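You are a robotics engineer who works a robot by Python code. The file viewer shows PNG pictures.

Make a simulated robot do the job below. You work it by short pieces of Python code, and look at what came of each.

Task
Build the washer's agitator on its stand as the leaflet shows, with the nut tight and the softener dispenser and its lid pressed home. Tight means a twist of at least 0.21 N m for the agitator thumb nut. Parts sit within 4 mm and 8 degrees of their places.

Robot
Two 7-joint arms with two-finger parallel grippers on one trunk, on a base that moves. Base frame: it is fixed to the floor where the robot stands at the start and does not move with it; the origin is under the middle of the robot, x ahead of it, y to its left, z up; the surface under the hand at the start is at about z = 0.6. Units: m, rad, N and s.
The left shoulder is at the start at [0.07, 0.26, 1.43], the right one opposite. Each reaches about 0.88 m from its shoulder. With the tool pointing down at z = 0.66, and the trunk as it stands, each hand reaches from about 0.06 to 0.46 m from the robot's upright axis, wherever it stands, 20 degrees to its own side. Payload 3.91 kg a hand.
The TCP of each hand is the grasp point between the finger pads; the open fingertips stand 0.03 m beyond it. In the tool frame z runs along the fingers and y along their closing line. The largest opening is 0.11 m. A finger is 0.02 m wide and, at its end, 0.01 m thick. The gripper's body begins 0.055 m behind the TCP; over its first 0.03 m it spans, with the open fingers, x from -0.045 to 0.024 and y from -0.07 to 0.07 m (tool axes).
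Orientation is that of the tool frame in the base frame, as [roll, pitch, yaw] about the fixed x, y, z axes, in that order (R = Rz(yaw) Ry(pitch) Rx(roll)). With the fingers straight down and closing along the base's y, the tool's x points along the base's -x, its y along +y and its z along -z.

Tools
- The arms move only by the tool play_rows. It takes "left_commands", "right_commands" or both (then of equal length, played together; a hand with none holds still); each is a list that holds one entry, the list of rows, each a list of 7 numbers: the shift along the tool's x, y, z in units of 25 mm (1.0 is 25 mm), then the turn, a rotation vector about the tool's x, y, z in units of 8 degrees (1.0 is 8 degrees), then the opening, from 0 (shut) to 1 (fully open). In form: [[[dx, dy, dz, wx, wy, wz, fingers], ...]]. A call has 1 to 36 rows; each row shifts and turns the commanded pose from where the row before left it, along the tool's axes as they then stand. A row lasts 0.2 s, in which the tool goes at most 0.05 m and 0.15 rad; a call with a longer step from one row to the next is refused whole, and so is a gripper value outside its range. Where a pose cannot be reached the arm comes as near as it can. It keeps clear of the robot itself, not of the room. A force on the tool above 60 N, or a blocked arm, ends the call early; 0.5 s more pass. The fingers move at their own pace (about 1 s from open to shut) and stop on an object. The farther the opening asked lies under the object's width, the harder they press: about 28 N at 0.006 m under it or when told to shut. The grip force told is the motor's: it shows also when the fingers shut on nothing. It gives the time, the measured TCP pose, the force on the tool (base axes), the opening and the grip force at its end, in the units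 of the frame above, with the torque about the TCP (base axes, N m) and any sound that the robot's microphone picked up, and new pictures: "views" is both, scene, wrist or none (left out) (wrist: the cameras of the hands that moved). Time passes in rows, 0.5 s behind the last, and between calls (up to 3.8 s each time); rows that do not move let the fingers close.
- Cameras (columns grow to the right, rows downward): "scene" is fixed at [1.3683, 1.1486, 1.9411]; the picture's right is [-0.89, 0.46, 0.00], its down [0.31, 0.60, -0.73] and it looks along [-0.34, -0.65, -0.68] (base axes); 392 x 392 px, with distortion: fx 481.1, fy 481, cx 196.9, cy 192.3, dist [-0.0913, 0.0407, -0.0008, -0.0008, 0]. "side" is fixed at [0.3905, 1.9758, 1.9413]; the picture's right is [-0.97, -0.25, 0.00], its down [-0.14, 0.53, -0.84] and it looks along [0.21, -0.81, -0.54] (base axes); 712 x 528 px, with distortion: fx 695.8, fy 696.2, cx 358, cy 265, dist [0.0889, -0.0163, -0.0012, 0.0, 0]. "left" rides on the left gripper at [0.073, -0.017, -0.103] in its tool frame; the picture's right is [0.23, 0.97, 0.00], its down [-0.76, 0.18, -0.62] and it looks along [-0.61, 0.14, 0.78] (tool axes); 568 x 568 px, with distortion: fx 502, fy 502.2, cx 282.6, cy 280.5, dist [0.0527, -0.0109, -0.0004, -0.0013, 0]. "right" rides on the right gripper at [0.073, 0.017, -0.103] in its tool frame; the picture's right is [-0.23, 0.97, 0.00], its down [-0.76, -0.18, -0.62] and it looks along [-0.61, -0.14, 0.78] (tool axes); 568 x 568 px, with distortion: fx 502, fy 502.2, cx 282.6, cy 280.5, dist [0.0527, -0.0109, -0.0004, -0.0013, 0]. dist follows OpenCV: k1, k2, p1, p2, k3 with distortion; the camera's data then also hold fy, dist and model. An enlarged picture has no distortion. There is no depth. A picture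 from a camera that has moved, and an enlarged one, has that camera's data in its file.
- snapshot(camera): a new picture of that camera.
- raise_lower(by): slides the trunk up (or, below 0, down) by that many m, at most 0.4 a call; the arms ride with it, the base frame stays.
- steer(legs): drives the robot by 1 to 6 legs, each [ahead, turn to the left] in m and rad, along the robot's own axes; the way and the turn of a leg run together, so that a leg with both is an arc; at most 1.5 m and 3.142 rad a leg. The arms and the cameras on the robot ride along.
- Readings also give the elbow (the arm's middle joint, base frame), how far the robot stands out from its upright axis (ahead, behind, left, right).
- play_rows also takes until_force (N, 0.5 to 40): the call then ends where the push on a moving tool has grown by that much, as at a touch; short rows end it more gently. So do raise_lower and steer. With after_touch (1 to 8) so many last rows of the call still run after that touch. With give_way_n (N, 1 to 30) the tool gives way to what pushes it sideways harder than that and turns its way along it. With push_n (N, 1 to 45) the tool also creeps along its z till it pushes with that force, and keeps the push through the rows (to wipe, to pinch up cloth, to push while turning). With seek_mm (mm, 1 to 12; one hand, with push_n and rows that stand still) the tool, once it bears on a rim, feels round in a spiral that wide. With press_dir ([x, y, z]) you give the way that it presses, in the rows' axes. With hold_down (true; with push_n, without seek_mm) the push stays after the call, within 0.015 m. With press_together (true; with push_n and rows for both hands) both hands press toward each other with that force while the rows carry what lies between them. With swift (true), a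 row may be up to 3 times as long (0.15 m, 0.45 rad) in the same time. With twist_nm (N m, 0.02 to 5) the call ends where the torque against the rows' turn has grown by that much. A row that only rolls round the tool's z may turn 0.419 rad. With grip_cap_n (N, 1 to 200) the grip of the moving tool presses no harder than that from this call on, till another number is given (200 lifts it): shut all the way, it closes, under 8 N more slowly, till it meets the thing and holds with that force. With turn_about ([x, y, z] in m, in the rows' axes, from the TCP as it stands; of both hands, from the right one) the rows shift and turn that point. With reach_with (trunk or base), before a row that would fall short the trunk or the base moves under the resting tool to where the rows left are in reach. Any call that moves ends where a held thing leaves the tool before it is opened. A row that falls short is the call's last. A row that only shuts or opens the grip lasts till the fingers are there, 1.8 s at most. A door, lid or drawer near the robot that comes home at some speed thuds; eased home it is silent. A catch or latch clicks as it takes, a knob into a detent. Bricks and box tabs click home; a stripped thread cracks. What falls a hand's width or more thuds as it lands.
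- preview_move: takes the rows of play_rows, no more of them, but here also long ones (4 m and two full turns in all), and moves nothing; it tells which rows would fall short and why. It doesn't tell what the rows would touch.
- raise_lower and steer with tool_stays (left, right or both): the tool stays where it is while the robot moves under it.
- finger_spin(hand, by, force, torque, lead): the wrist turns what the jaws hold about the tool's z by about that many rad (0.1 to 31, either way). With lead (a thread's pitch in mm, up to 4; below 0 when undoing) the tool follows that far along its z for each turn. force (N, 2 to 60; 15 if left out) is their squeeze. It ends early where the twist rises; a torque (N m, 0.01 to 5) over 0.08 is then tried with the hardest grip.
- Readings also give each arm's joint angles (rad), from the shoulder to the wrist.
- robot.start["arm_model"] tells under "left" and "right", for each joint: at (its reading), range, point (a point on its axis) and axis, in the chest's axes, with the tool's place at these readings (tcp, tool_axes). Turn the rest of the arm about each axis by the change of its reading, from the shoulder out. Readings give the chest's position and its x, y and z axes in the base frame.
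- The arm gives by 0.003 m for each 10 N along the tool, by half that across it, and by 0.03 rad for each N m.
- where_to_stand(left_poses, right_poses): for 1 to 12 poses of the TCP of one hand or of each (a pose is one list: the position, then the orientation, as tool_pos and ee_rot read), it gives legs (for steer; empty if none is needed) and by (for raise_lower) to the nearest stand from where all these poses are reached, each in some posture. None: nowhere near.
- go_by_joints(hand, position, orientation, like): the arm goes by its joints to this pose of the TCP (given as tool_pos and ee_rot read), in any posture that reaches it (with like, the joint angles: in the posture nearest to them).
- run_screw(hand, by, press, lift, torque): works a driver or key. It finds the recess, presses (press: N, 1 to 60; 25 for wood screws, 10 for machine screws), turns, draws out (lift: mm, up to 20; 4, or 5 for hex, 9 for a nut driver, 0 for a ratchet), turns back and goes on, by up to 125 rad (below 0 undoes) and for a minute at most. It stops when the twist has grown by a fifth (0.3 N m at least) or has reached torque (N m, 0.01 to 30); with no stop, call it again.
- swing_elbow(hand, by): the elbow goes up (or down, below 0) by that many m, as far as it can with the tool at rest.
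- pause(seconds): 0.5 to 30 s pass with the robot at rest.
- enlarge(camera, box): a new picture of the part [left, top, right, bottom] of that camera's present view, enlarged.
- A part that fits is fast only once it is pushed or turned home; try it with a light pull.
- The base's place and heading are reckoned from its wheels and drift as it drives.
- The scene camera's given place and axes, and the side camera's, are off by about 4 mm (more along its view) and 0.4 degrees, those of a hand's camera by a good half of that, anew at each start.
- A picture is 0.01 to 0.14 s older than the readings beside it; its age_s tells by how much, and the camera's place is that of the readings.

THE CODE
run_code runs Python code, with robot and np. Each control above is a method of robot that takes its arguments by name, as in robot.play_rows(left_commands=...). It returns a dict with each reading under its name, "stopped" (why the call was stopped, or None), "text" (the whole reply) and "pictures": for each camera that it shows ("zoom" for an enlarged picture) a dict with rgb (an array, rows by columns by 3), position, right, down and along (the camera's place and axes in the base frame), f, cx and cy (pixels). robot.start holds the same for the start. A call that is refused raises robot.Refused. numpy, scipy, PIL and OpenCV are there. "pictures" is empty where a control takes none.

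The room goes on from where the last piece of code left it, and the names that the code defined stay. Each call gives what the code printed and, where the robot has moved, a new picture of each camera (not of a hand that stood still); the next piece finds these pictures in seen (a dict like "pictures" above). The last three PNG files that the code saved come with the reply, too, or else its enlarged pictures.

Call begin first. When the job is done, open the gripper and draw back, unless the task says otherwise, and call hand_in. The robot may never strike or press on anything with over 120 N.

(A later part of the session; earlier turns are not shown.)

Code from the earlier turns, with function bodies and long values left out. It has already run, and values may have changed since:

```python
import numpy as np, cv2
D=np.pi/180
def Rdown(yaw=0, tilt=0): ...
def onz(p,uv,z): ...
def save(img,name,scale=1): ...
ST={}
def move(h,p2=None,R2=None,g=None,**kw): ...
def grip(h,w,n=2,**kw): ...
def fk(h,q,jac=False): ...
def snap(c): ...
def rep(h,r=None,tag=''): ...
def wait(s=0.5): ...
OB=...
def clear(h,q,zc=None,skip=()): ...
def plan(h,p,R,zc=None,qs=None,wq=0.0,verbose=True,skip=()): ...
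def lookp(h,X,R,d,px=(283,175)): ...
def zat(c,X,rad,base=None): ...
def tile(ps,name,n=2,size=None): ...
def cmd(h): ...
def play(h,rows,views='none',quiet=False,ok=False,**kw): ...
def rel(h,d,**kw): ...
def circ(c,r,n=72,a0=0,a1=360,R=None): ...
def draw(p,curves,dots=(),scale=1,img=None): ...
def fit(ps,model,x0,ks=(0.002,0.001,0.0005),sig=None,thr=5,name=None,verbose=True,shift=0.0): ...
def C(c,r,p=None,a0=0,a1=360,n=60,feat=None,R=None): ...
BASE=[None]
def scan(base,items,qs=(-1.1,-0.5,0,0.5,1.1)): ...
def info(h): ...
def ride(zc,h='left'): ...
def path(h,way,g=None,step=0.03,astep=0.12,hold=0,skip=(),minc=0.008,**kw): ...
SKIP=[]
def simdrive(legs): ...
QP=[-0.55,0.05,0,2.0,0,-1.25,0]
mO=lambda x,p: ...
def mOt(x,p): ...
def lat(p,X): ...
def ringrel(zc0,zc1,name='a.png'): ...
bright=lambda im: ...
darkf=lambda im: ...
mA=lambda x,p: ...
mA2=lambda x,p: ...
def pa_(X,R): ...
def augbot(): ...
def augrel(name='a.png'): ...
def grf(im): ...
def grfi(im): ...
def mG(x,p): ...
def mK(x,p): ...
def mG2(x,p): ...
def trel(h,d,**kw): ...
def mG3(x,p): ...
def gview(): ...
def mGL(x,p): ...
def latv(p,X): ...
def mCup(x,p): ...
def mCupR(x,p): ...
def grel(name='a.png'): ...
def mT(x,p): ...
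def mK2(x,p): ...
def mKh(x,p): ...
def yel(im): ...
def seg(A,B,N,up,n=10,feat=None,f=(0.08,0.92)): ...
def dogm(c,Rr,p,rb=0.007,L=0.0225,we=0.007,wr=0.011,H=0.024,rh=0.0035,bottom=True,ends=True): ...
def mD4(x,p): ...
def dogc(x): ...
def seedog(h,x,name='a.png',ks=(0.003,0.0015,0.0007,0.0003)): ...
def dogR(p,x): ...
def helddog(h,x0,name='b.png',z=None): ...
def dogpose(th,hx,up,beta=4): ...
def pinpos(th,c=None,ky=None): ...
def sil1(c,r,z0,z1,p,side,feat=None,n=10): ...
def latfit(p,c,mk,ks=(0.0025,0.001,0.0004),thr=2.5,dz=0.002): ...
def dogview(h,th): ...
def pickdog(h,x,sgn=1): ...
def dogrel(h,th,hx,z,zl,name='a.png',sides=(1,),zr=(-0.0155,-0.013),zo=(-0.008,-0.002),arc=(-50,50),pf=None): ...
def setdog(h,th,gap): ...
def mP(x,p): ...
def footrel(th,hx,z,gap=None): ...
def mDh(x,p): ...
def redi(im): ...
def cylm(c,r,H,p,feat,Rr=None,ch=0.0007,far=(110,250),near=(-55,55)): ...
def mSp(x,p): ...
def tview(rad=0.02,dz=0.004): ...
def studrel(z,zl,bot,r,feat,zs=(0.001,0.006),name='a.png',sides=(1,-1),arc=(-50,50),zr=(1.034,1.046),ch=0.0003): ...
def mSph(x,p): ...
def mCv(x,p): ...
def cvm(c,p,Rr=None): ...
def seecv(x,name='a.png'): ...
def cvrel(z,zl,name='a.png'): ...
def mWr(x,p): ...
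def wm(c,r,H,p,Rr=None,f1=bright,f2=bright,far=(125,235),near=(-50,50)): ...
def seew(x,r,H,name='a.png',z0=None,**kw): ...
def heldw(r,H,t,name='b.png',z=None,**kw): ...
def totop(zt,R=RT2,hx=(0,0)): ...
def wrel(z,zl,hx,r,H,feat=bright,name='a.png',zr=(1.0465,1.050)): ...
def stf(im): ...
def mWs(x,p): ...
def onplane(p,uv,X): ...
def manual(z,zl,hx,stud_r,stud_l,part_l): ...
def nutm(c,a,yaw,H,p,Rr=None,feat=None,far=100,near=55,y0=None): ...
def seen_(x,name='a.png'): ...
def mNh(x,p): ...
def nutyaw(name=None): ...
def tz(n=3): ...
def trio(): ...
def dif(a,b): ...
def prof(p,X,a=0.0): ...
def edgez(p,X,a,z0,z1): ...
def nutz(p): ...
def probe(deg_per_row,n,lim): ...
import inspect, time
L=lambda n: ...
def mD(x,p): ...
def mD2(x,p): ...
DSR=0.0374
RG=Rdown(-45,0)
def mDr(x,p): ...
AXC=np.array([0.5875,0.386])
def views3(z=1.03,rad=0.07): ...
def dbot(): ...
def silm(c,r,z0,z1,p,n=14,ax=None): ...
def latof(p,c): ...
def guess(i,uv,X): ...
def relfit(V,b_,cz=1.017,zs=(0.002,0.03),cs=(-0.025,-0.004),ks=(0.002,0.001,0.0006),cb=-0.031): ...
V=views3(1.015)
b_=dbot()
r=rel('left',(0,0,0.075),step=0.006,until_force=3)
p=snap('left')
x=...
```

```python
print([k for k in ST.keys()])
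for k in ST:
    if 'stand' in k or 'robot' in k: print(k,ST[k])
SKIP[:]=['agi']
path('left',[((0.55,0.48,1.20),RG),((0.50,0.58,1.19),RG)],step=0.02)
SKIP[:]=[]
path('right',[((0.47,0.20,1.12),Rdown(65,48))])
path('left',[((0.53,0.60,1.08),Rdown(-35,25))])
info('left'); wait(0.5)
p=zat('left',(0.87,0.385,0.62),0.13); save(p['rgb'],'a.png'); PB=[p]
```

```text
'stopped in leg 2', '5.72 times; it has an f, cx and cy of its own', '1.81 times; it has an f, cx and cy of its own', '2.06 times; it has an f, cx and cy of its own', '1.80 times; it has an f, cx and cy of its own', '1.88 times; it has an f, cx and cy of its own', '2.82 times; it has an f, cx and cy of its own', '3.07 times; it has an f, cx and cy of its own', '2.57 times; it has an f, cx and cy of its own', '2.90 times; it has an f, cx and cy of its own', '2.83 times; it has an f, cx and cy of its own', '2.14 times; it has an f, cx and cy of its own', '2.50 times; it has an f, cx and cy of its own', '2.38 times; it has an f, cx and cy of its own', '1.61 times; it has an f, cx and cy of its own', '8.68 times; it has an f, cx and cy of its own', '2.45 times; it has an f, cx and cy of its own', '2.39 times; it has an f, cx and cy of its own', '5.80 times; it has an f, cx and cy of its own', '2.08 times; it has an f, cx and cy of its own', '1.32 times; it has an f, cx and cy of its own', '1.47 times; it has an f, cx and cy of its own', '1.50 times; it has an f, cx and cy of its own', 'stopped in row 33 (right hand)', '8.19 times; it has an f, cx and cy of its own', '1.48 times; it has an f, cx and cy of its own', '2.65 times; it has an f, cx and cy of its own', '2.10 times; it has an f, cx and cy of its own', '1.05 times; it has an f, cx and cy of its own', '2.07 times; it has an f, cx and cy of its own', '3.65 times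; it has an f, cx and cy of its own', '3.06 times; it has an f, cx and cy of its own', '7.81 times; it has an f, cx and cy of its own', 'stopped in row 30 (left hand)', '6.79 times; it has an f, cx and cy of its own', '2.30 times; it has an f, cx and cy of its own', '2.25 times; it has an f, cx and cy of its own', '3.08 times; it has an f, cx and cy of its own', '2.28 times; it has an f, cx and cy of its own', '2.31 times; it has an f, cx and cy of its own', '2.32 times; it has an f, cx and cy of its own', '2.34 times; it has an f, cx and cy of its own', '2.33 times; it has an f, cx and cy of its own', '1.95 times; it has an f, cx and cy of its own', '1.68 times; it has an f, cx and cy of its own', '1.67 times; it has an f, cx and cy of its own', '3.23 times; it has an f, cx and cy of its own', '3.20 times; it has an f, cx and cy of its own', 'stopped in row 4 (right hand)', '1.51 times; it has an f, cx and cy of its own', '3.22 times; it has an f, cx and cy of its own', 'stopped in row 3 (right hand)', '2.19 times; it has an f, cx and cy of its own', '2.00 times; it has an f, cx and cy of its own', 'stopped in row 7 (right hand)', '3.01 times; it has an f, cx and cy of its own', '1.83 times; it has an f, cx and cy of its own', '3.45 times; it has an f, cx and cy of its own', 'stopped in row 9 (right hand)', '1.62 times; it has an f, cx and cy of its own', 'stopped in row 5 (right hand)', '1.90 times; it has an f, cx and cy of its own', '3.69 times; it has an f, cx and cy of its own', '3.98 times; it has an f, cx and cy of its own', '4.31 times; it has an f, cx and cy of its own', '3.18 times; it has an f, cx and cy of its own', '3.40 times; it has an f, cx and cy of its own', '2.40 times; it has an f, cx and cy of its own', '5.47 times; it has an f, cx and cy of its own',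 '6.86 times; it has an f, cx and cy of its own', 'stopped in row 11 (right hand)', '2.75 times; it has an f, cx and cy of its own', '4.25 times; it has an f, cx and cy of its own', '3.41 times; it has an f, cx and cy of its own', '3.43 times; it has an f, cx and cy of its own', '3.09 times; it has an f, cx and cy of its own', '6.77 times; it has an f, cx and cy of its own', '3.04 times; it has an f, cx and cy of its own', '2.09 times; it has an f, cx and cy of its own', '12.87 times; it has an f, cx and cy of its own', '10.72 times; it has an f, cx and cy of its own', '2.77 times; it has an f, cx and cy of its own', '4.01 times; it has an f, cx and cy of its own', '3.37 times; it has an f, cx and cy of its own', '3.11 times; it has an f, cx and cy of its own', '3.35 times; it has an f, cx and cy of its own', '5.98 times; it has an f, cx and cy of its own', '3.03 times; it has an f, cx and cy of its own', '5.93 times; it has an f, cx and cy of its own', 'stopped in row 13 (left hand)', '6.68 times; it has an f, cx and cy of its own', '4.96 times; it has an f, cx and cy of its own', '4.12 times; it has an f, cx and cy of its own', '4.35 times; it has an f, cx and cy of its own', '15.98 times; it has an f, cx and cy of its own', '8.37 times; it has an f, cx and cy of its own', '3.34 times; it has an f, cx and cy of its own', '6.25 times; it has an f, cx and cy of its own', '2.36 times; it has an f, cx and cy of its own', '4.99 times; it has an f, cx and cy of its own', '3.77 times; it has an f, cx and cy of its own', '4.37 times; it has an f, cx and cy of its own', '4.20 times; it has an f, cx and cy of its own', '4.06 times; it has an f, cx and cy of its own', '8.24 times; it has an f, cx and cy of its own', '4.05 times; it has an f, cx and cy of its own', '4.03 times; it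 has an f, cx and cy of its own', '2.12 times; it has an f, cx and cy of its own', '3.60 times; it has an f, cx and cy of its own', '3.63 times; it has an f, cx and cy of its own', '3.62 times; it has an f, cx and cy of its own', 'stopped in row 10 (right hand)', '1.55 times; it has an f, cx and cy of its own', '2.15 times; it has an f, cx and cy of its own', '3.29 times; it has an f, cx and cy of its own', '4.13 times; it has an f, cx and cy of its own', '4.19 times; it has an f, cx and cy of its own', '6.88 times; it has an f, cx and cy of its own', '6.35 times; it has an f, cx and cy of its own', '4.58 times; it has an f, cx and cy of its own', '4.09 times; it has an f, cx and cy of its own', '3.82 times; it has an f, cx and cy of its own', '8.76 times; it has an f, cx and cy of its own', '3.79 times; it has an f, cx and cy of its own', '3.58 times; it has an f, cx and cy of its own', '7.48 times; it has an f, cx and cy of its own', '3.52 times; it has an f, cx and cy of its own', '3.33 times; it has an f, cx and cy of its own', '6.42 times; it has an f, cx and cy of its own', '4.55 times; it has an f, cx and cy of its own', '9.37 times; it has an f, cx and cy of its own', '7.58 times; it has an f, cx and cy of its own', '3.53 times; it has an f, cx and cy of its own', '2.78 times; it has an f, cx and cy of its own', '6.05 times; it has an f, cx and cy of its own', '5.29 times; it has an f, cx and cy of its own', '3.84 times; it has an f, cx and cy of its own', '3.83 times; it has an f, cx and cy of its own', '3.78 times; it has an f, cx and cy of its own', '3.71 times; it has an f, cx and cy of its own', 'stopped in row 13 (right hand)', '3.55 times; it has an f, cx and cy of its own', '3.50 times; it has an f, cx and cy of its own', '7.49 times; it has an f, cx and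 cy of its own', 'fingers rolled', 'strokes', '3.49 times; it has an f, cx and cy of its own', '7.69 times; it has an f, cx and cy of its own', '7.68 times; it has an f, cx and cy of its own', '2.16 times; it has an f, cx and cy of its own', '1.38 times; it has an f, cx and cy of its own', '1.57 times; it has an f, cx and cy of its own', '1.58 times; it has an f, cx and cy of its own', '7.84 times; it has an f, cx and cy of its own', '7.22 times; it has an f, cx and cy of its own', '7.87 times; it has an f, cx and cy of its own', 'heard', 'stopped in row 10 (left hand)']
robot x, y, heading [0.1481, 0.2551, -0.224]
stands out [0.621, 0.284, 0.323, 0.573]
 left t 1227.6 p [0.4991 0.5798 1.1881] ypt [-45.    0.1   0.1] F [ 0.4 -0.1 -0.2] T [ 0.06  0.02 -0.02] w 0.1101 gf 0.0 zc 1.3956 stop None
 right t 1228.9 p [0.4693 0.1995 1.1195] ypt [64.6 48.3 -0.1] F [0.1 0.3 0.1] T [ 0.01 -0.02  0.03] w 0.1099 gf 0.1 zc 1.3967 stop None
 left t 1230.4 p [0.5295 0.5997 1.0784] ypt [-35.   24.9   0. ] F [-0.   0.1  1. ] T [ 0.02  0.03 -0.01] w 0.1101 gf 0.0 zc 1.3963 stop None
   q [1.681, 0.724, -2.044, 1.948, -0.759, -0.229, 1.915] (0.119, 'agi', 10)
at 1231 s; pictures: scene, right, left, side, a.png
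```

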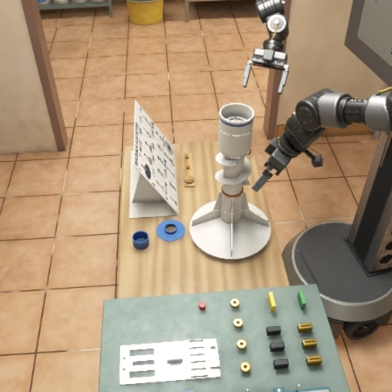

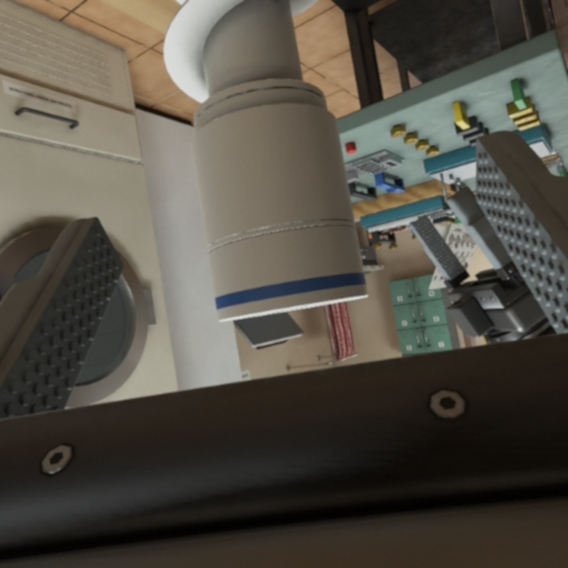

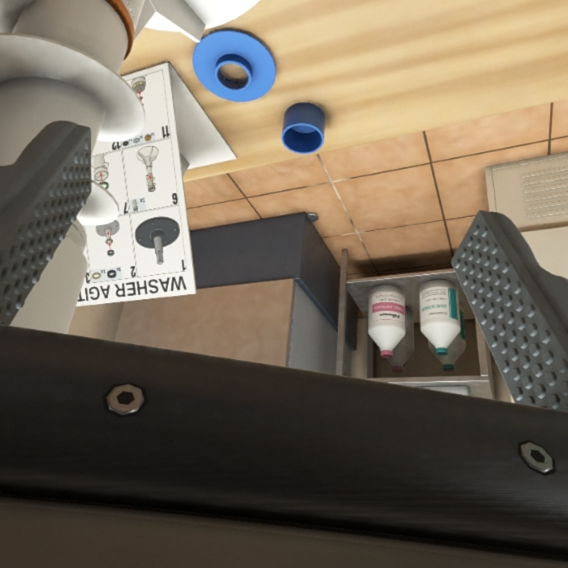

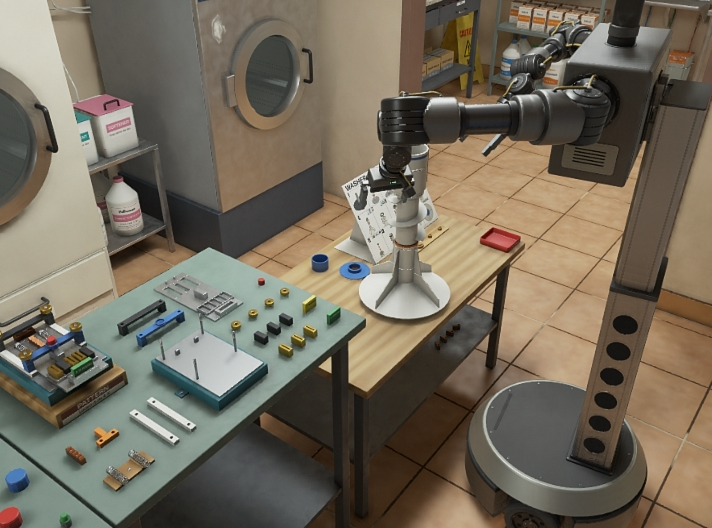

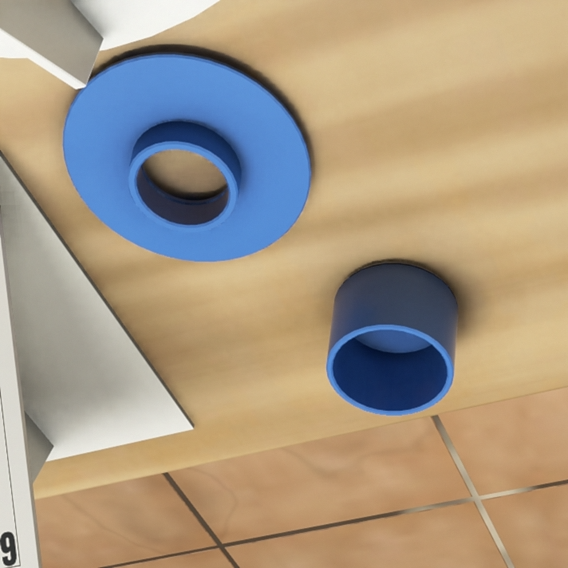

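```python
ride(1.25,'left')
path('left',[((0.60,0.62,0.98),Rdown(-35,25)),((0.66,0.58,0.84),Rdown(-35,28))]); info('left'); info('right'); wait(0.5)
p=zat('left',(0.87,0.385,0.62),0.13); PB.append(p)
blf=lambda im:-(im[...,2]-im[...,0])*0.7
for n,uv,z in(('lid',(187,158),0.61),('col',(184,184),0.623),('cup',(390,370),0.64)):
    print(n,onz(PB[0],np.array(uv,float),z))
LID=onz(PB[0],np.array([187,156.]),0.61); CUP=onz(PB[0],np.array([390,370.]),0.64)
tile([draw(q,[circ(LID,0.053),circ(CUP,0.028)]) for q in PB],'a.png')
```

```text
left t 1233.7 p [0.5301 0.5999 1.0783] ypt [-35.   24.9  -0. ] F [0.5 0.4 0.1] T [-0.04  0.05  0.04] w 0.1101 gf 0.0 zc 1.2517 stop None
   q [1.997, 0.747, -1.96, 2.037, -0.965, 0.024, 2.091] (0.12, 'agi', 10)
 left t 1236.3 p [0.661  0.5821 0.8357] ypt [-34.8  28.   -0.3] F [ 0.9  0.1 -0.1] T [ 0.03 -0.02  0.01] w 0.1101 gf 0.0 zc 1.2495 stop None
   q [1.452, 0.429, -2.063, 1.271, -0.534, 0.0, 1.681] (0.084, 'agi', 10)
   q [1.267, 1.049, -1.688, 2.459, -0.506, -0.581, 1.545] (0.176, 'agi', 10)
lid [0.8021 0.3688 0.61  ]
col [0.8044 0.3681 0.623 ]
cup [0.9183 0.4197 0.64  ]
at 1237 s; pictures: scene, right, left, side, a.png
```

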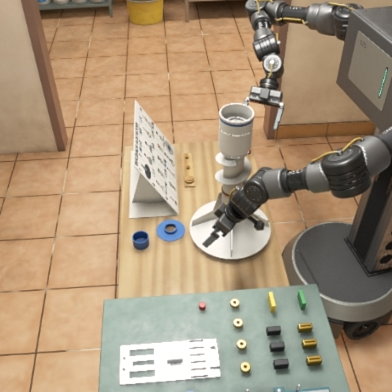

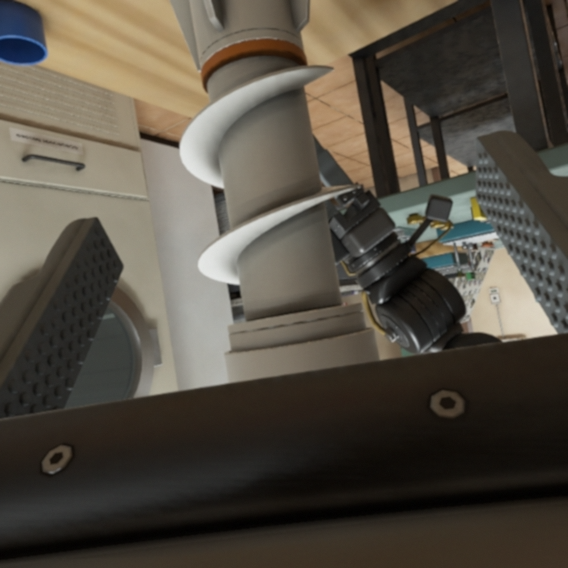

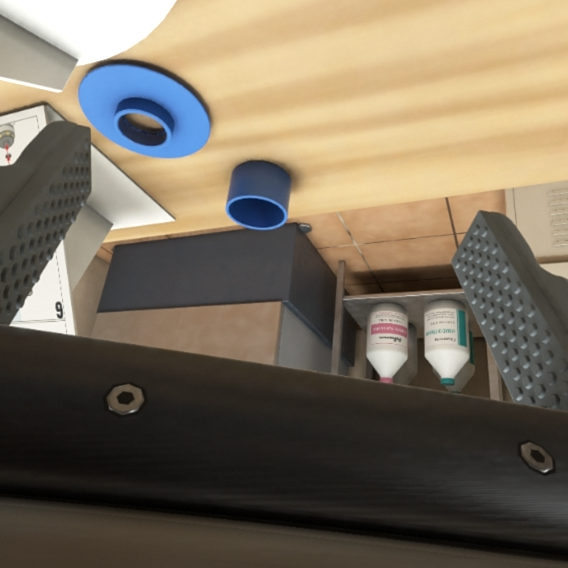

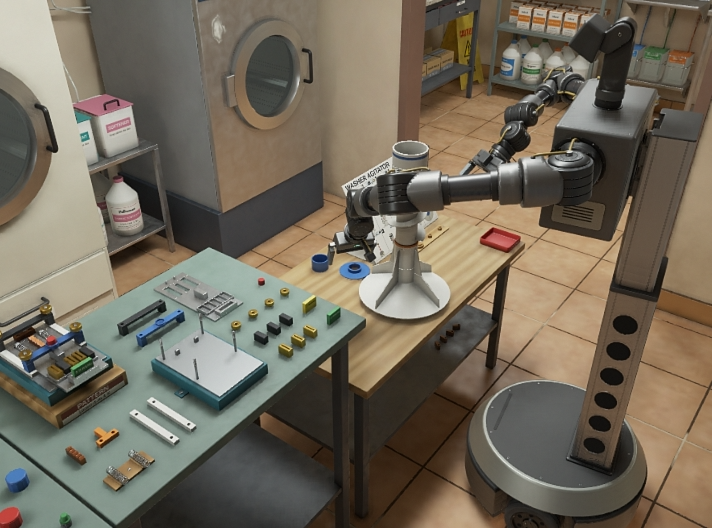

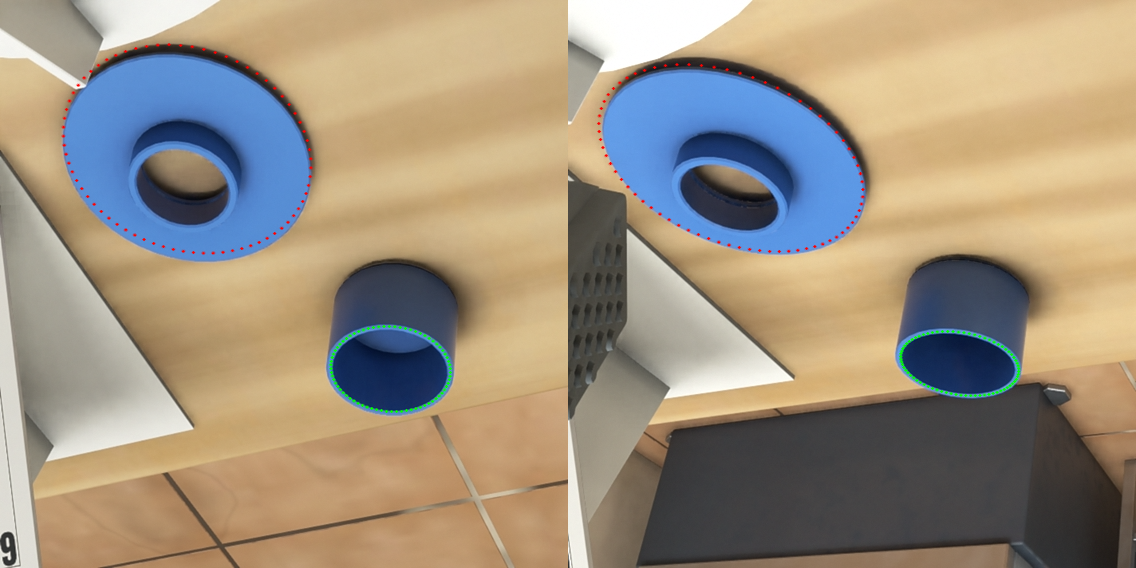

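```python
def mBC(x,p):
    c=np.array([x[0],x[1],x[2]])
    return [C(c,x[3],p,100,260,n=30,feat=blf),silm(c,x[3],-0.032,-0.005,p,n=8)+(blf,),C(np.array([x[0],x[1],x[4]]),x[3],p,-60,60,n=16,feat=blf)]
xc=fit(PB,mBC,[0.918,0.42,0.64,0.029,0.601],ks=(0.003,0.0015,0.001),shift=0.0005,sig=[1,1,0.01,1,0.001]); i1=fit.ims
def mBL(x,p):
    c=np.array([x[0],x[1],x[2]]); c2=np.array([x[0],x[1],x[4]])
    return [C(c,x[3],p,100,260,n=30,feat=blf),C(c,x[3],p,-80,80,n=30,feat=blf),C(c2,x[5],p,-70,70,n=20,feat=darkf),C(c,x[5],p,-60,60,n=16,feat=bright),C(c2,x[6],p,110,250,n=16,feat=bright)]
xl=fit(PB,mBL,[0.804,0.368,0.611,0.053,0.623,0.022,0.019],ks=(0.003,0.0015,0.001),shift=0.0005,sig=[1,1,0.01,1,0.01,1,1]); i2=fit.ims
tile(i1+i2,'a.png')
```

```text
fit [0.91724, 0.41973, 0.64143, 0.02954, 0.60197] n 124 med 0.088 mm inl 0.93 shifts [[-0.1, -0.6], [0.1, 0.4]]
fit [0.8066, 0.36581, 0.60718, 0.05372, 0.62029, 0.02311, 0.0204] n 224 med 0.074 mm inl 0.94 shifts [[0.0, -0.6], [-0.0, 0.6]]
at 1237 s; pictures: a.png
```

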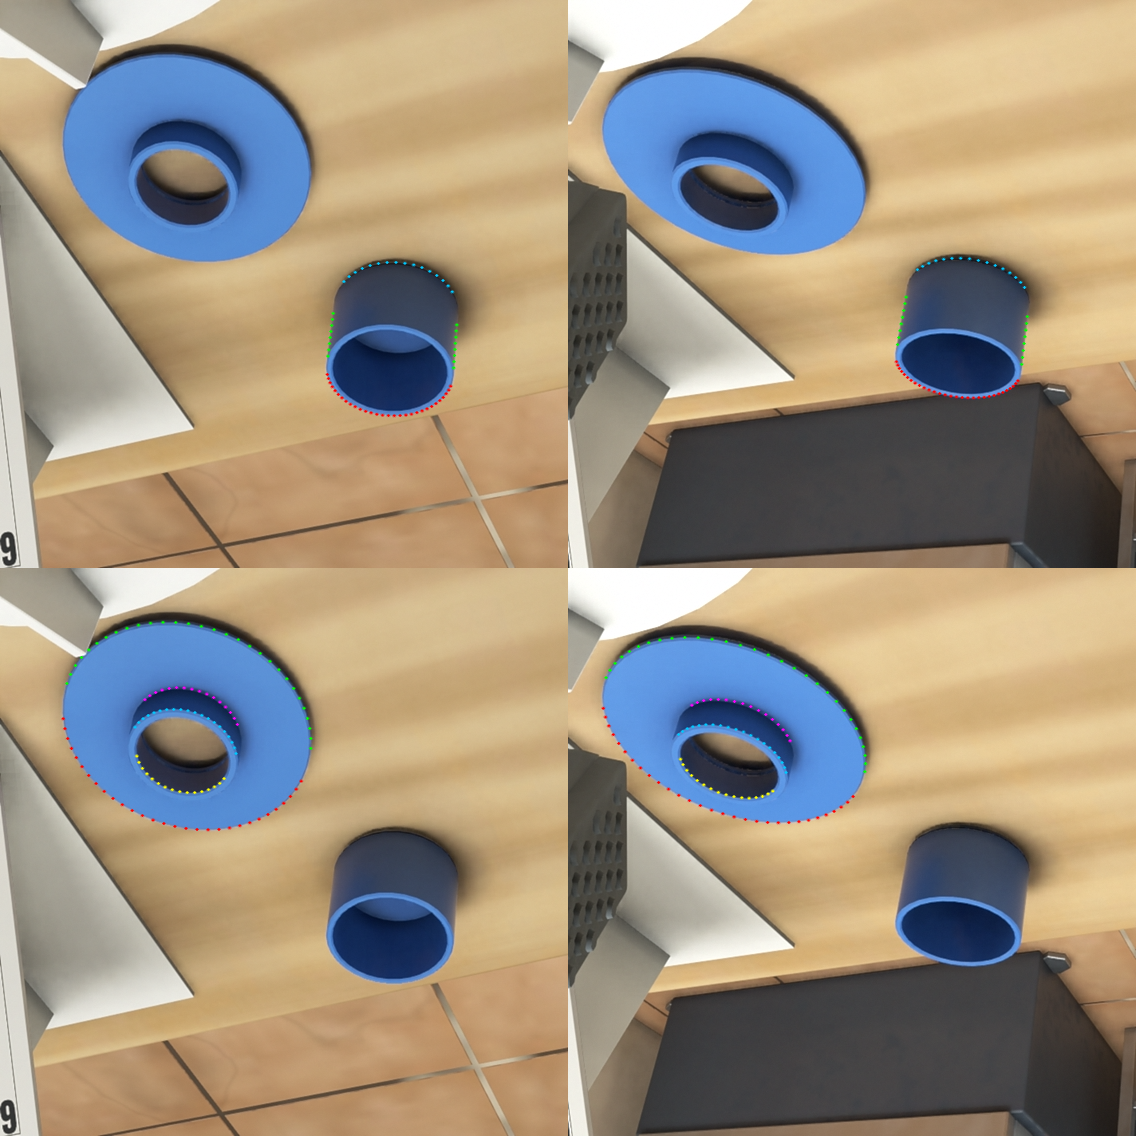

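```python
CUP=np.array([0.917,0.4197,0.641]); LID=np.array([0.8055,0.3665,0.609])
t0=time.time()
def tipat(X,R,d=0.022): return np.array(X)-R[:,2]*d
for base in ([0.0367,0.2927,-25],[0.10,0.40,-25],[0.10,0.50,-30],[0.10,0.50,-50]):
    it=[]
    for tilt in (0,20,35):
        R=Rdown(-40,tilt); it.append(('cup%d'%tilt,'left',tipat((CUP[0],CUP[1],0.622),R),R,(0.95,1.05)))
    for tilt in (0,20):
        R=Rdown(-50,tilt); it.append(('lid%d'%tilt,'left',tipat((LID[0],LID[1],0.62),R),R,(0.95,1.05)))
    scan(base,it,qs=(-1.1,-0.6,0))
print(time.time()-t0)
```

```text
base [0.0367, 0.2927, -25]
  cup0       0.95:----------  1.05:----------
  cup20      0.95:0.88/-0.8  1.05:1.99/+0.0
  cup35      0.95:0.16/-0.8  1.05:0.13/-0.7
  lid0       0.95:3.02/-1.3  1.05:2.18/-1.1
  lid20      0.95:0.41/-1.2  1.05:0.38/-1.2
base [0.1, 0.4, -25]
  cup0       0.95:0.55/-0.6  1.05:----------
  cup20      0.95:0.47/-1.1  1.05:0.10/-0.6
  cup35      0.95:0.26/-1.0  1.05:0.10/-0.6
  lid0       0.95:0.60/-1.3  1.05:1.28/-1.3
  lid20      0.95:0.33/-1.1  1.05:0.48/-1.2
base [0.1, 0.5, -30]
  cup0       0.95:----------  1.05:----------
  cup20      0.95:0.30/-0.6  1.05:0.07/-0.3
  cup35      0.95:0.30/-1.1  1.05:0.08/-0.6
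  lid0       0.95:0.68/-1.3  1.05:0.40/-1.1
  lid20      0.95:0.45/-1.2  1.05:0.28/-0.6
base [0.1, 0.5, -50]
  cup0       0.95:----------  1.05:0.46/-1.1
  cup20      0.95:0.50/-1.2  1.05:0.33/-1.1
  cup35      0.95:0.67/-1.2  1.05:0.21/-1.0
  lid0       0.95:0.49/-1.1  1.05:0.43/-1.2
  lid20      0.95:0.34/-1.0  1.05:0.43/-1.2
8.162168502807617
at 1237 s; pictures: none, as the robot has not moved
```

```python
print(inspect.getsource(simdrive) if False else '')
for base in ([0.10,0.40,-45],[0.11,0.45,-45],[0.11,0.45,-55],[0.11,0.52,-45]):
    it=[]
    for yaw in (-45,-90):
        R=Rdown(yaw,0); it.append(('cup%d'%yaw,'left',(CUP[0],CUP[1],0.652),R,(0.98,1.05)))
        it.append(('lid%d'%yaw,'left',(LID[0],LID[1],0.641),R,(1.0,1.08)))
        it.append(('top%d'%yaw,'left',(0.5885,0.386,1.21),R,(1.35,1.42),('agi',)))
    for yaw in (20,50):
        R=Rdown(yaw,40); it.append(('watch%d'%yaw,'right',lookp('right',(0.5885,0.386,1.13),R,0.28,px=(283,200)),R,(1.35,1.42)))
    scan(base,it,qs=(-1.1,-0.6,0))
```

```text
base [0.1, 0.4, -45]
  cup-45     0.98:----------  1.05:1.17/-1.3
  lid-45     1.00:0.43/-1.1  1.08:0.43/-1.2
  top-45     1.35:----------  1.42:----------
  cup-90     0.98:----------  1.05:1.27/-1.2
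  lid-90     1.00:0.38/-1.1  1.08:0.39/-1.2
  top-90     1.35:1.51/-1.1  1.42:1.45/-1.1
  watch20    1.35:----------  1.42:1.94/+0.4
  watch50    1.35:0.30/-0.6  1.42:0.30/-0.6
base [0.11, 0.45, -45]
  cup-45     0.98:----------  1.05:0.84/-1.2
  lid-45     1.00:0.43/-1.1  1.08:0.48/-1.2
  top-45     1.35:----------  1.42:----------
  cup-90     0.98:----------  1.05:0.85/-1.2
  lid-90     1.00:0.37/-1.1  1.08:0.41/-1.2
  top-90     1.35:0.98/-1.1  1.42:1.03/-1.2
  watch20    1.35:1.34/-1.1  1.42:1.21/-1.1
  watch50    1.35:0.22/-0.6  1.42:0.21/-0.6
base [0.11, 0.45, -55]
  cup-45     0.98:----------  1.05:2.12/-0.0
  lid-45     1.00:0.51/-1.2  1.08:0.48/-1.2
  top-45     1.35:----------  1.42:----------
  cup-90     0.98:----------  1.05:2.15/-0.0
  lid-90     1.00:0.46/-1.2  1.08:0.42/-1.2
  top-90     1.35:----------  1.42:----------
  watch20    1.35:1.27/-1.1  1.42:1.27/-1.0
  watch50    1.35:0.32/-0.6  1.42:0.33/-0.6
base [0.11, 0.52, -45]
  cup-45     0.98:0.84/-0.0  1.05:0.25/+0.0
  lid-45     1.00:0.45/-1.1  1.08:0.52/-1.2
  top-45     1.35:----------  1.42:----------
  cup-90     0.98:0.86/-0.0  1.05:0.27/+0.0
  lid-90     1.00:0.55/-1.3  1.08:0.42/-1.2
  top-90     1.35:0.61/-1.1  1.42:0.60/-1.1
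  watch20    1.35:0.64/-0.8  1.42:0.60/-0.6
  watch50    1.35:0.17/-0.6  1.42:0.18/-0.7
at 1237 s; pictures: none, as the robot has not moved
```

```python
for base in ([0.10,0.52,-45],[0.10,0.55,-42],[0.10,0.55,-50]):
    BASE[0]=base; print('=====',base)
    try:
        for n,h,X,R,zc,sk in [('cup','left',(CUP[0],CUP[1],0.652),Rdown(-45,0),1.0,()),('cup','left',(CUP[0],CUP[1],0.652),Rdown(-45,0),1.05,()),('cup','left',(CUP[0],CUP[1],0.652),Rdown(-45,0),1.1,()),
            ('cup8','left',(CUP[0]-0.002,CUP[1],0.652),Rdown(-45,8),1.05,()),
            ('lid','left',(LID[0],LID[1],0.641),Rdown(-60,0),1.05,()),('top','left',(0.5885,0.386,1.21),Rdown(-90,0),1.4,('agi',)),('top','left',(0.5885,0.386,1.21),Rdown(-70,0),1.4,('agi',))]:
            print(n,end=' '); plan(h,X,R,zc,qs=(-1.1,-0.6,0),skip=sk)
        QPa=np.array(QP)
        for zc in (1.05,1.2): print('park',zc,clear('left',QPa,zc),clear('right',QPa,zc))
    finally: BASE[0]=None
print(fk('left',QP)[0],fk('right',QP)[0])
```

```text
===== [0.1, 0.52, -45]
cup plan left zc 1.0 cost 0.48 [ 0.89  0.32  0.25  0.89 -0.   -1.81 -0.4 ] (0.025, 'agi', 3)
cup plan left zc 1.05 cost 0.19 [ 0.87  0.32  0.26  0.76  0.   -1.67 -0.4 ] (0.025, 'agi', 3)
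cup plan left zc 1.1 cost 0.10 [ 0.9   0.32  0.25  0.54 -0.   -1.48 -0.4 ] (0.025, 'agi', 3)
cup8 plan left zc 1.05 cost 0.17 [ 0.77  0.27  0.36  0.97 -0.   -1.64 -0.44] (0.026, 'agi', 3)
lid plan left zc 1.05 cost 0.51 [ 1.39  0.6  -1.77  1.   -1.24  0.03  1.73] (0.035, 'agi2', 11)
top plan left zc 1.4 cost 0.58 [ 2.17  0.6  -2.17  2.19 -1.1   0.26  2.29] (0.456, 'agi3', 13)
top plan left zc 1.4 cost 0.70 [ 2.17  0.6  -2.17  2.19 -1.1   0.26  2.64] (0.456, 'agi3', 13)
park 1.05 (-0.09, 'table', 15) (0.282, 'table', 14)
park 1.2 (0.024, 'agi2', 10) (0.293, 'table', 14)
===== [0.1, 0.55, -42]
cup plan left zc 1.0 cost 0.24 [ 1.02  0.25  0.15  0.66 -0.   -1.69 -0.35] (0.042, 'agi', 3)
cup plan left zc 1.05 cost 0.14 [ 1.04  0.26  0.15  0.44  0.   -1.5  -0.35] (0.042, 'agi', 3)
cup no solution 1.1
cup8 plan left zc 1.05 cost 0.10 [ 0.88  0.22  0.25  0.78  0.   -1.55 -0.38] (0.047, 'agi', 3)
lid plan left zc 1.05 cost 0.85 [ 1.31  0.37 -1.5   0.61 -1.36 -0.12  1.47] (0.035, 'agi2', 11)
top plan left zc 1.4 cost 0.48 [ 2.11  0.47 -2.12  2.05 -1.1   0.3   2.25] (0.456, 'agi3', 13)
top plan left zc 1.4 cost 0.57 [ 2.11  0.47 -2.12  2.05 -1.1   0.3   2.6 ] (0.456, 'agi3', 13)
park 1.05 (-0.085, 'table', 15) (0.265, 'table', 14)
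park 1.2 (0.054, 'agi2', 10) (0.276, 'table', 14)
===== [0.1, 0.55, -50]
cup plan left zc 1.0 cost 0.56 [ 0.84  0.36  0.31  0.94 -0.   -1.84 -0.38] (0.031, 'agi', 3)
cup plan left zc 1.05 cost 0.23 [ 0.82  0.36  0.31  0.82  0.   -1.7  -0.38] (0.031, 'agi', 3)
cup plan left zc 1.1 cost 0.09 [ 0.84  0.36  0.31  0.63 -0.   -1.52 -0.38] (0.031, 'agi', 3)
cup8 plan left zc 1.05 cost 0.18 [ 0.73  0.31  0.41  1.02  0.   -1.66 -0.42] (0.032, 'agi', 3)
lid plan left zc 1.05 cost 0.40 [ 1.44  0.66 -1.91  1.07 -1.15  0.11  1.84] (0.035, 'agi2', 11)
top plan left zc 1.4 cost 0.61 [ 2.19  0.64 -2.21  2.19 -1.1   0.26  2.33] (0.456, 'agi3', 13)
top plan left zc 1.4 cost 0.75 [ 2.19  0.64 -2.21  2.19 -1.1   0.26  2.68] (0.456, 'agi3', 13)
park 1.05 (-0.09, 'table', 15) (0.301, 'shelf', 3)
park 1.2 (0.022, 'agi2', 12) (0.301, 'shelf', 3)
[ 0.2402  0.2809 -0.5925] [ 0.2402 -0.281  -0.5925]
at 1237 s; pictures: none, as the robot has not moved
```

```python
for base in ([0.10,0.50,-30],[0.10,0.52,-35],[0.10,0.47,-32]):
    BASE[0]=base; print('=====',base)
    try:
        L_=[]
        for yaw,tilt in ((-45,12),(-45,16),(-45,20)):
            R=Rdown(yaw,tilt); L_.append(('cup%d'%tilt,'left',tipat((CUP[0],CUP[1],0.625),R,0.03),R,1.05,()))
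        for yaw,tilt in ((-60,0),(-60,8)):
            R=Rdown(yaw,tilt); L_.append(('lid%d'%tilt,'left',tipat((LID[0],LID[1],0.612),R,0.03),R,1.05,()))
        for yaw,tilt in ((-60,0),(-75,16)):
            R=Rdown(yaw,tilt); L_.append(('top%d'%tilt,'left',tipat((0.5885,0.386,1.17),R,0.03),R,1.4,('agi',)))
        for yaw in (20,45):
            R=Rdown(yaw,45); L_.append(('watch%d'%yaw,'right',lookp('right',(0.5885,0.386,1.13),R,0.28,px=(283,200)),R,1.4,()))
        for n,h,X,R,zc,sk in L_:
            print(n,end=' '); plan(h,X,R,zc,qs=(-1.1,-0.6),skip=sk)
    finally: BASE[0]=None
```

```text
===== [0.1, 0.5, -30]
cup12 plan left zc 1.05 cost 0.16 [ 1.06  0.2   0.01  0.43 -0.6  -1.26  0.16] (0.074, 'agi', 3)
cup16 plan left zc 1.05 cost 0.11 [ 0.95  0.19  0.1   0.64 -0.6  -1.31  0.13] (0.079, 'agi', 3)
cup20 plan left zc 1.05 cost 0.10 [ 0.88  0.17  0.16  0.77 -0.6  -1.3   0.1 ] (0.083, 'agi', 3)
lid0 plan left zc 1.05 cost 0.40 [ 1.04  0.09 -0.07  0.48 -1.1  -1.45  0.53] (0.031, 'agi', 3)
lid8 plan left zc 1.05 cost 0.55 [ 1.29  0.29 -1.43  0.72 -1.26 -0.2   1.41] (0.031, 'agi2', 11)
top0 plan left zc 1.4 cost 0.57 [ 2.05  0.32 -2.06  1.96 -1.1   0.3   2.65] (0.446, 'agi3', 12)
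top16 plan left zc 1.4 cost 0.47 [ 2.14  0.44 -2.21  2.18 -0.8   0.01  2.44] (0.44, 'agi3', 13)
watch20 plan right zc 1.4 cost 1.95 [ 2.14 -0.17 -2.24  2.41 -0.54 -0.87  2.98] (0.151, 'agi', 12)
watch45 plan right zc 1.4 cost 0.32 [ 1.55  0.47 -1.63  2.23 -0.78 -0.36  1.85] (0.151, 'agi', 12)
===== [0.1, 0.52, -35]
cup12 plan left zc 1.05 cost 0.12 [ 0.94  0.24  0.16  0.65 -0.6  -1.39  0.14] (0.075, 'agi', 3)
cup16 plan left zc 1.05 cost 0.11 [ 0.87  0.22  0.22  0.79 -0.6  -1.4   0.12] (0.078, 'agi', 3)
cup20 plan left zc 1.05 cost 0.10 [ 0.81  0.2   0.27  0.89 -0.6  -1.38  0.09] (0.08, 'agi', 3)
lid0 plan left zc 1.05 cost 0.77 [ 0.93  0.1   0.15  0.67 -1.1  -1.64  0.49] (0.028, 'agi', 3)
lid8 plan left zc 1.05 cost 0.68 [ 0.72  0.    0.26  1.1  -0.6  -1.72 -0.05] (0.018, 'agi', 5)
top0 plan left zc 1.4 cost 0.63 [ 2.06  0.38 -2.08  2.   -1.1   0.28  2.7 ] (0.446, 'agi3', 13)
top16 plan left zc 1.4 cost 0.54 [ 2.16  0.49 -2.24  2.22 -0.81 -0.02  2.5 ] (0.44, 'agi3', 13)
watch20 plan right zc 1.4 cost 0.92 [ 1.92 -0.01 -2.    2.36 -0.76 -0.79  2.77] (0.151, 'agi', 12)
watch45 plan right zc 1.4 cost 0.23 [ 1.59  0.42 -1.69  2.13 -0.69 -0.26  1.76] (0.151, 'agi', 12)
===== [0.1, 0.47, -32]
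cup12 plan left zc 1.05 cost 0.12 [ 0.91  0.23  0.21  0.71 -0.6  -1.44  0.06] (0.053, 'agi', 3)
cup16 plan left zc 1.05 cost 0.12 [ 0.84  0.21  0.28  0.83 -0.6  -1.43  0.03] (0.054, 'agi', 3)
cup20 plan left zc 1.05 cost 0.11 [ 0.79  0.19  0.33  0.93 -0.6  -1.41  0.  ] (0.055, 'agi', 3)
lid0 plan left zc 1.05 cost 0.83 [ 1.33  0.28 -1.54  0.6  -1.36 -0.1   1.38] (0.021, 'agi', 3)
lid8 plan left zc 1.05 cost 0.59 [ 1.25  0.46 -1.4   0.94 -1.28 -0.24  1.49] (0.031, 'agi2', 11)
top0 plan left zc 1.4 cost 0.63 [ 2.08  0.44 -2.09  2.09 -1.1   0.26  2.68] (0.446, 'agi3', 13)
top16 plan left zc 1.4 cost 0.60 [ 2.04  0.63 -2.02  2.29 -1.02 -0.04  2.43] (0.44, 'agi3', 13)
watch20 no solution 1.4
watch45 plan right zc 1.4 cost 0.28 [ 1.66  0.33 -1.79  2.2  -0.64 -0.39  1.92] (0.151, 'agi', 12)
at 1237 s; pictures: none, as the robot has not moved
```

```python
ride(1.15,'left'); info('right')
RV=Rdown(-90,25)
path('left',[((0.60,0.62,0.84),Rdown(-70,25),0.45),((0.589,0.575,0.745),RV,0.45)]); info('left'); wait(0.5)
pv=zat('left',(0.597,0.51,0.655),0.06)
def vane(yaw,r,z): 
    a=(90+yaw)*D; return np.array([AXC[0]+0.001+r*np.cos(a),AXC[1]+r*np.sin(a),z])
save(draw(pv,[[vane(-6,0.14,z) for z in np.arange(0.63,0.6601,0.005)],circ((AXC[0]+0.001,AXC[1],0.63),0.15,n=200)]),'a.png')
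```

```text
left t 1239.1 p [0.6603 0.5823 0.8369] ypt [-34.8  28.   -0.1] F [ 0.  -0.1 -0.3] T [-0.01 -0.02  0.02] w 0.1101 gf 0.1 zc 1.1534 stop None
   q [1.632, 0.49, -2.018, 1.436, -0.681, 0.017, 1.773] (0.084, 'agi', 10)
   q [1.251, 1.049, -1.688, 2.45, -0.492, -0.581, 1.525] (0.177, 'agi', 10)
 left t 1241.6 p [0.5887 0.5756 0.7465] ypt [-89.8  25.1  -0. ] F [ 0.5 -0.2 -0.3] T [-0.03  0.01 -0.01] w 0.0495 gf 0.1 zc 1.1527 stop None
   q [1.534, 0.414, -2.199, 1.267, -0.62, 0.457, 0.84] (0.088, 'green', 18)
at 1242 s; pictures: scene, right, left, side, a.png
```

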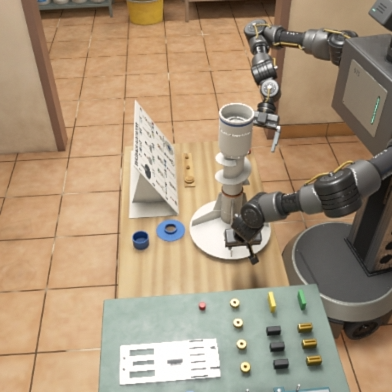

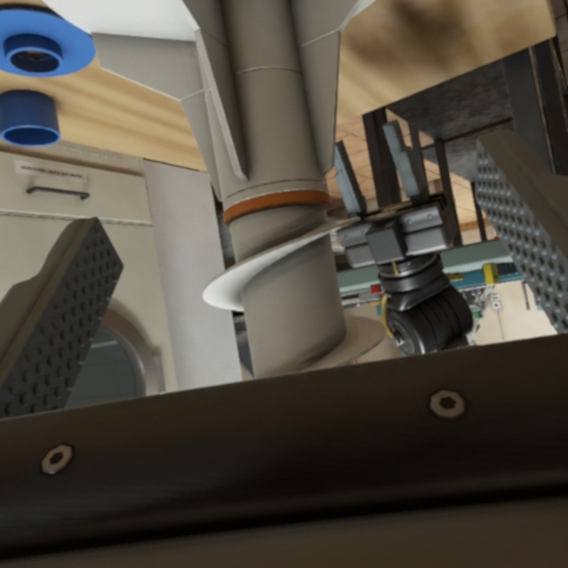

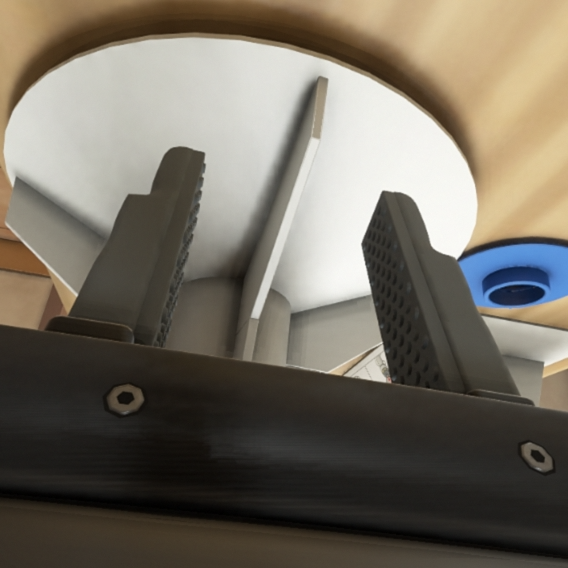

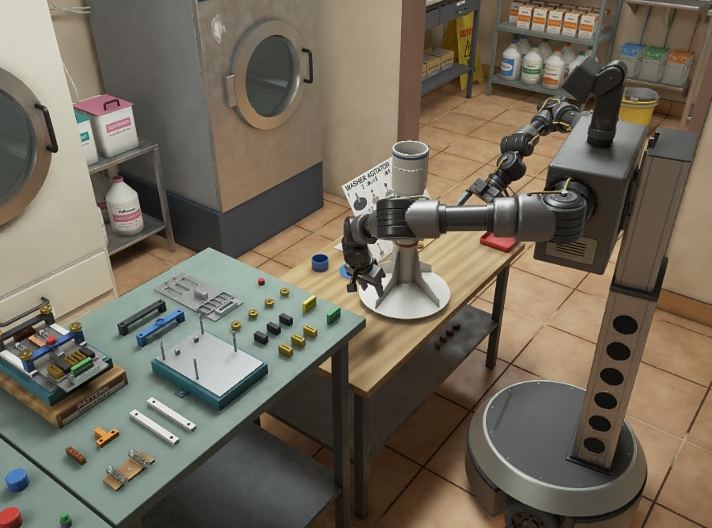

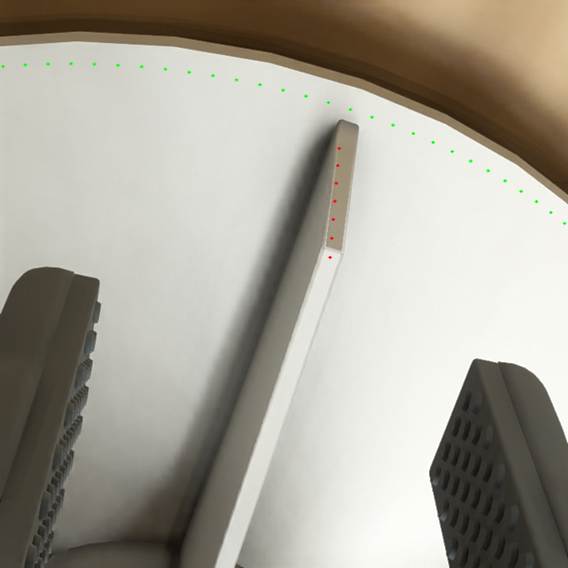

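```python
tip=np.array([0.5890,0.386+0.126,0.649])
P=tip-RV[:,2]*0.03
r=move('left',P+[0.002,0,0],RV,step=0.006,until_force=3,skip=('agi2',))
print(r['stopped'])
if not r['stopped']:
    rows=[[0,0,0,0,0,0,w/0.11] for w in np.linspace(0.046,0.010,10) for _ in range(2)]
    play('left',rows); r=wait(0.5); rep('left',r)
pv2=zat('left',(0.59,0.51,0.655),0.06)
save(draw(pv2,[[vane(-6,0.14,z) for z in np.arange(0.63,0.6601,0.005)],[vane(0,0.14,z) for z in np.arange(0.63,0.6601,0.005)]]),'a.png')
```

```text
left t 1246.1 p [0.5903 0.5244 0.6774] ypt [-89.7  25.1  -0. ] F [ 0.4 -0.5  0.5] T [-0.01 -0.01 -0.02] w 0.0495 gf 0.1 zc 1.1527 stop None
None
 left t 1250.2 p [0.5905 0.526  0.6766] ypt [-89.7  25.1  -0.1] F [-0.2  0.9  0.1] T [ 0.   -0.01 -0.02] w 0.0098 gf 0.1 zc 1.1527 stop None
   > left_mean force: [0.12, 0.05, 0.02]
   > right_mean force: [0.0, 0.07, 0.03]
 left t 1250.7 p [0.5906 0.5261 0.6766] ypt [-89.7  24.9  -0.1] F [-0.1 -0.5  0. ] T [-0.   -0.02 -0.05] w 0.0098 gf 0.2 zc 1.1527 stop None
   > left_mean force: [-0.15, -0.08, 0.02]
   > right_mean force: [-0.34, 0.06, -0.16]
at 1251 s; pictures: scene, left, side, a.png
```

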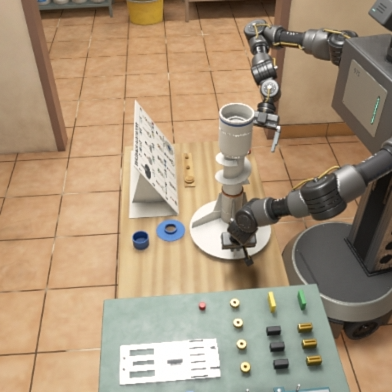

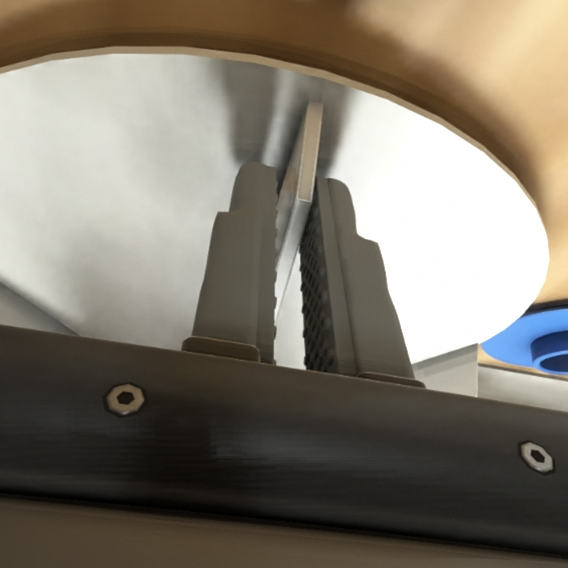

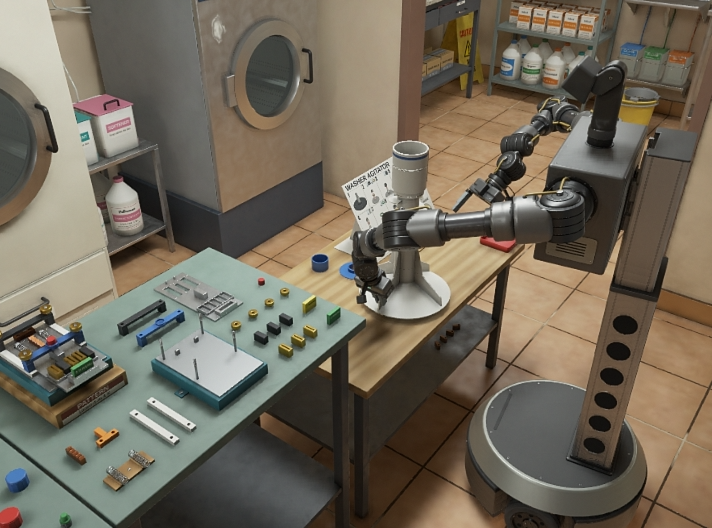

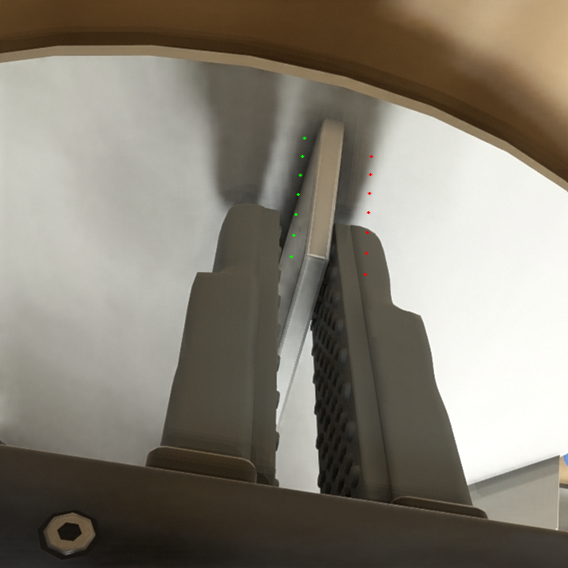

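```python
rel('left',(-0.0042,0,0),step=0.001,until_force=3,skip=('agi2',)); wait(0.5)
grip('left',0.04,5)
move('left',cmd('left')[0]-RV[:,2]*0.085,RV,step=0.01,skip=('agi2',)); wait(0.5)
pv3=zat('left',(0.59,0.51,0.655),0.06)
save(draw(pv3,[[vane(-6,0.14,z) for z in np.arange(0.63,0.6601,0.005)],[vane(0,0.14,z) for z in np.arange(0.63,0.6601,0.005)]]),'a.png')
```

```text
left t 1252.0 p [0.5865 0.5251 0.6767] ypt [-89.7  25.    0. ] F [ 1.  -0.4  0.3] T [ 0.03 -0.02 -0.01] w 0.0096 gf 0.0 zc 1.1527 stop None
 left t 1254.1 p [0.5864 0.5252 0.6764] ypt [-89.8  24.9  -0.1] F [ 0.3 -0.4 -0.1] T [-0.02  0.01 -0.02] w 0.0397 gf 0.0 zc 1.1527 stop None
   > left_mean force: [0.06, -0.24, 0.04]
   > right_mean force: [0.23, 0.06, -0.1]
 left t 1256.4 p [0.5852 0.561  0.7527] ypt [-89.7  25.    0. ] F [ 0.5 -0.2  0.9] T [-0.01  0.01  0.03] w 0.0397 gf 0.1 zc 1.1516 stop None
at 1257 s; pictures: scene, left, side, a.png
```

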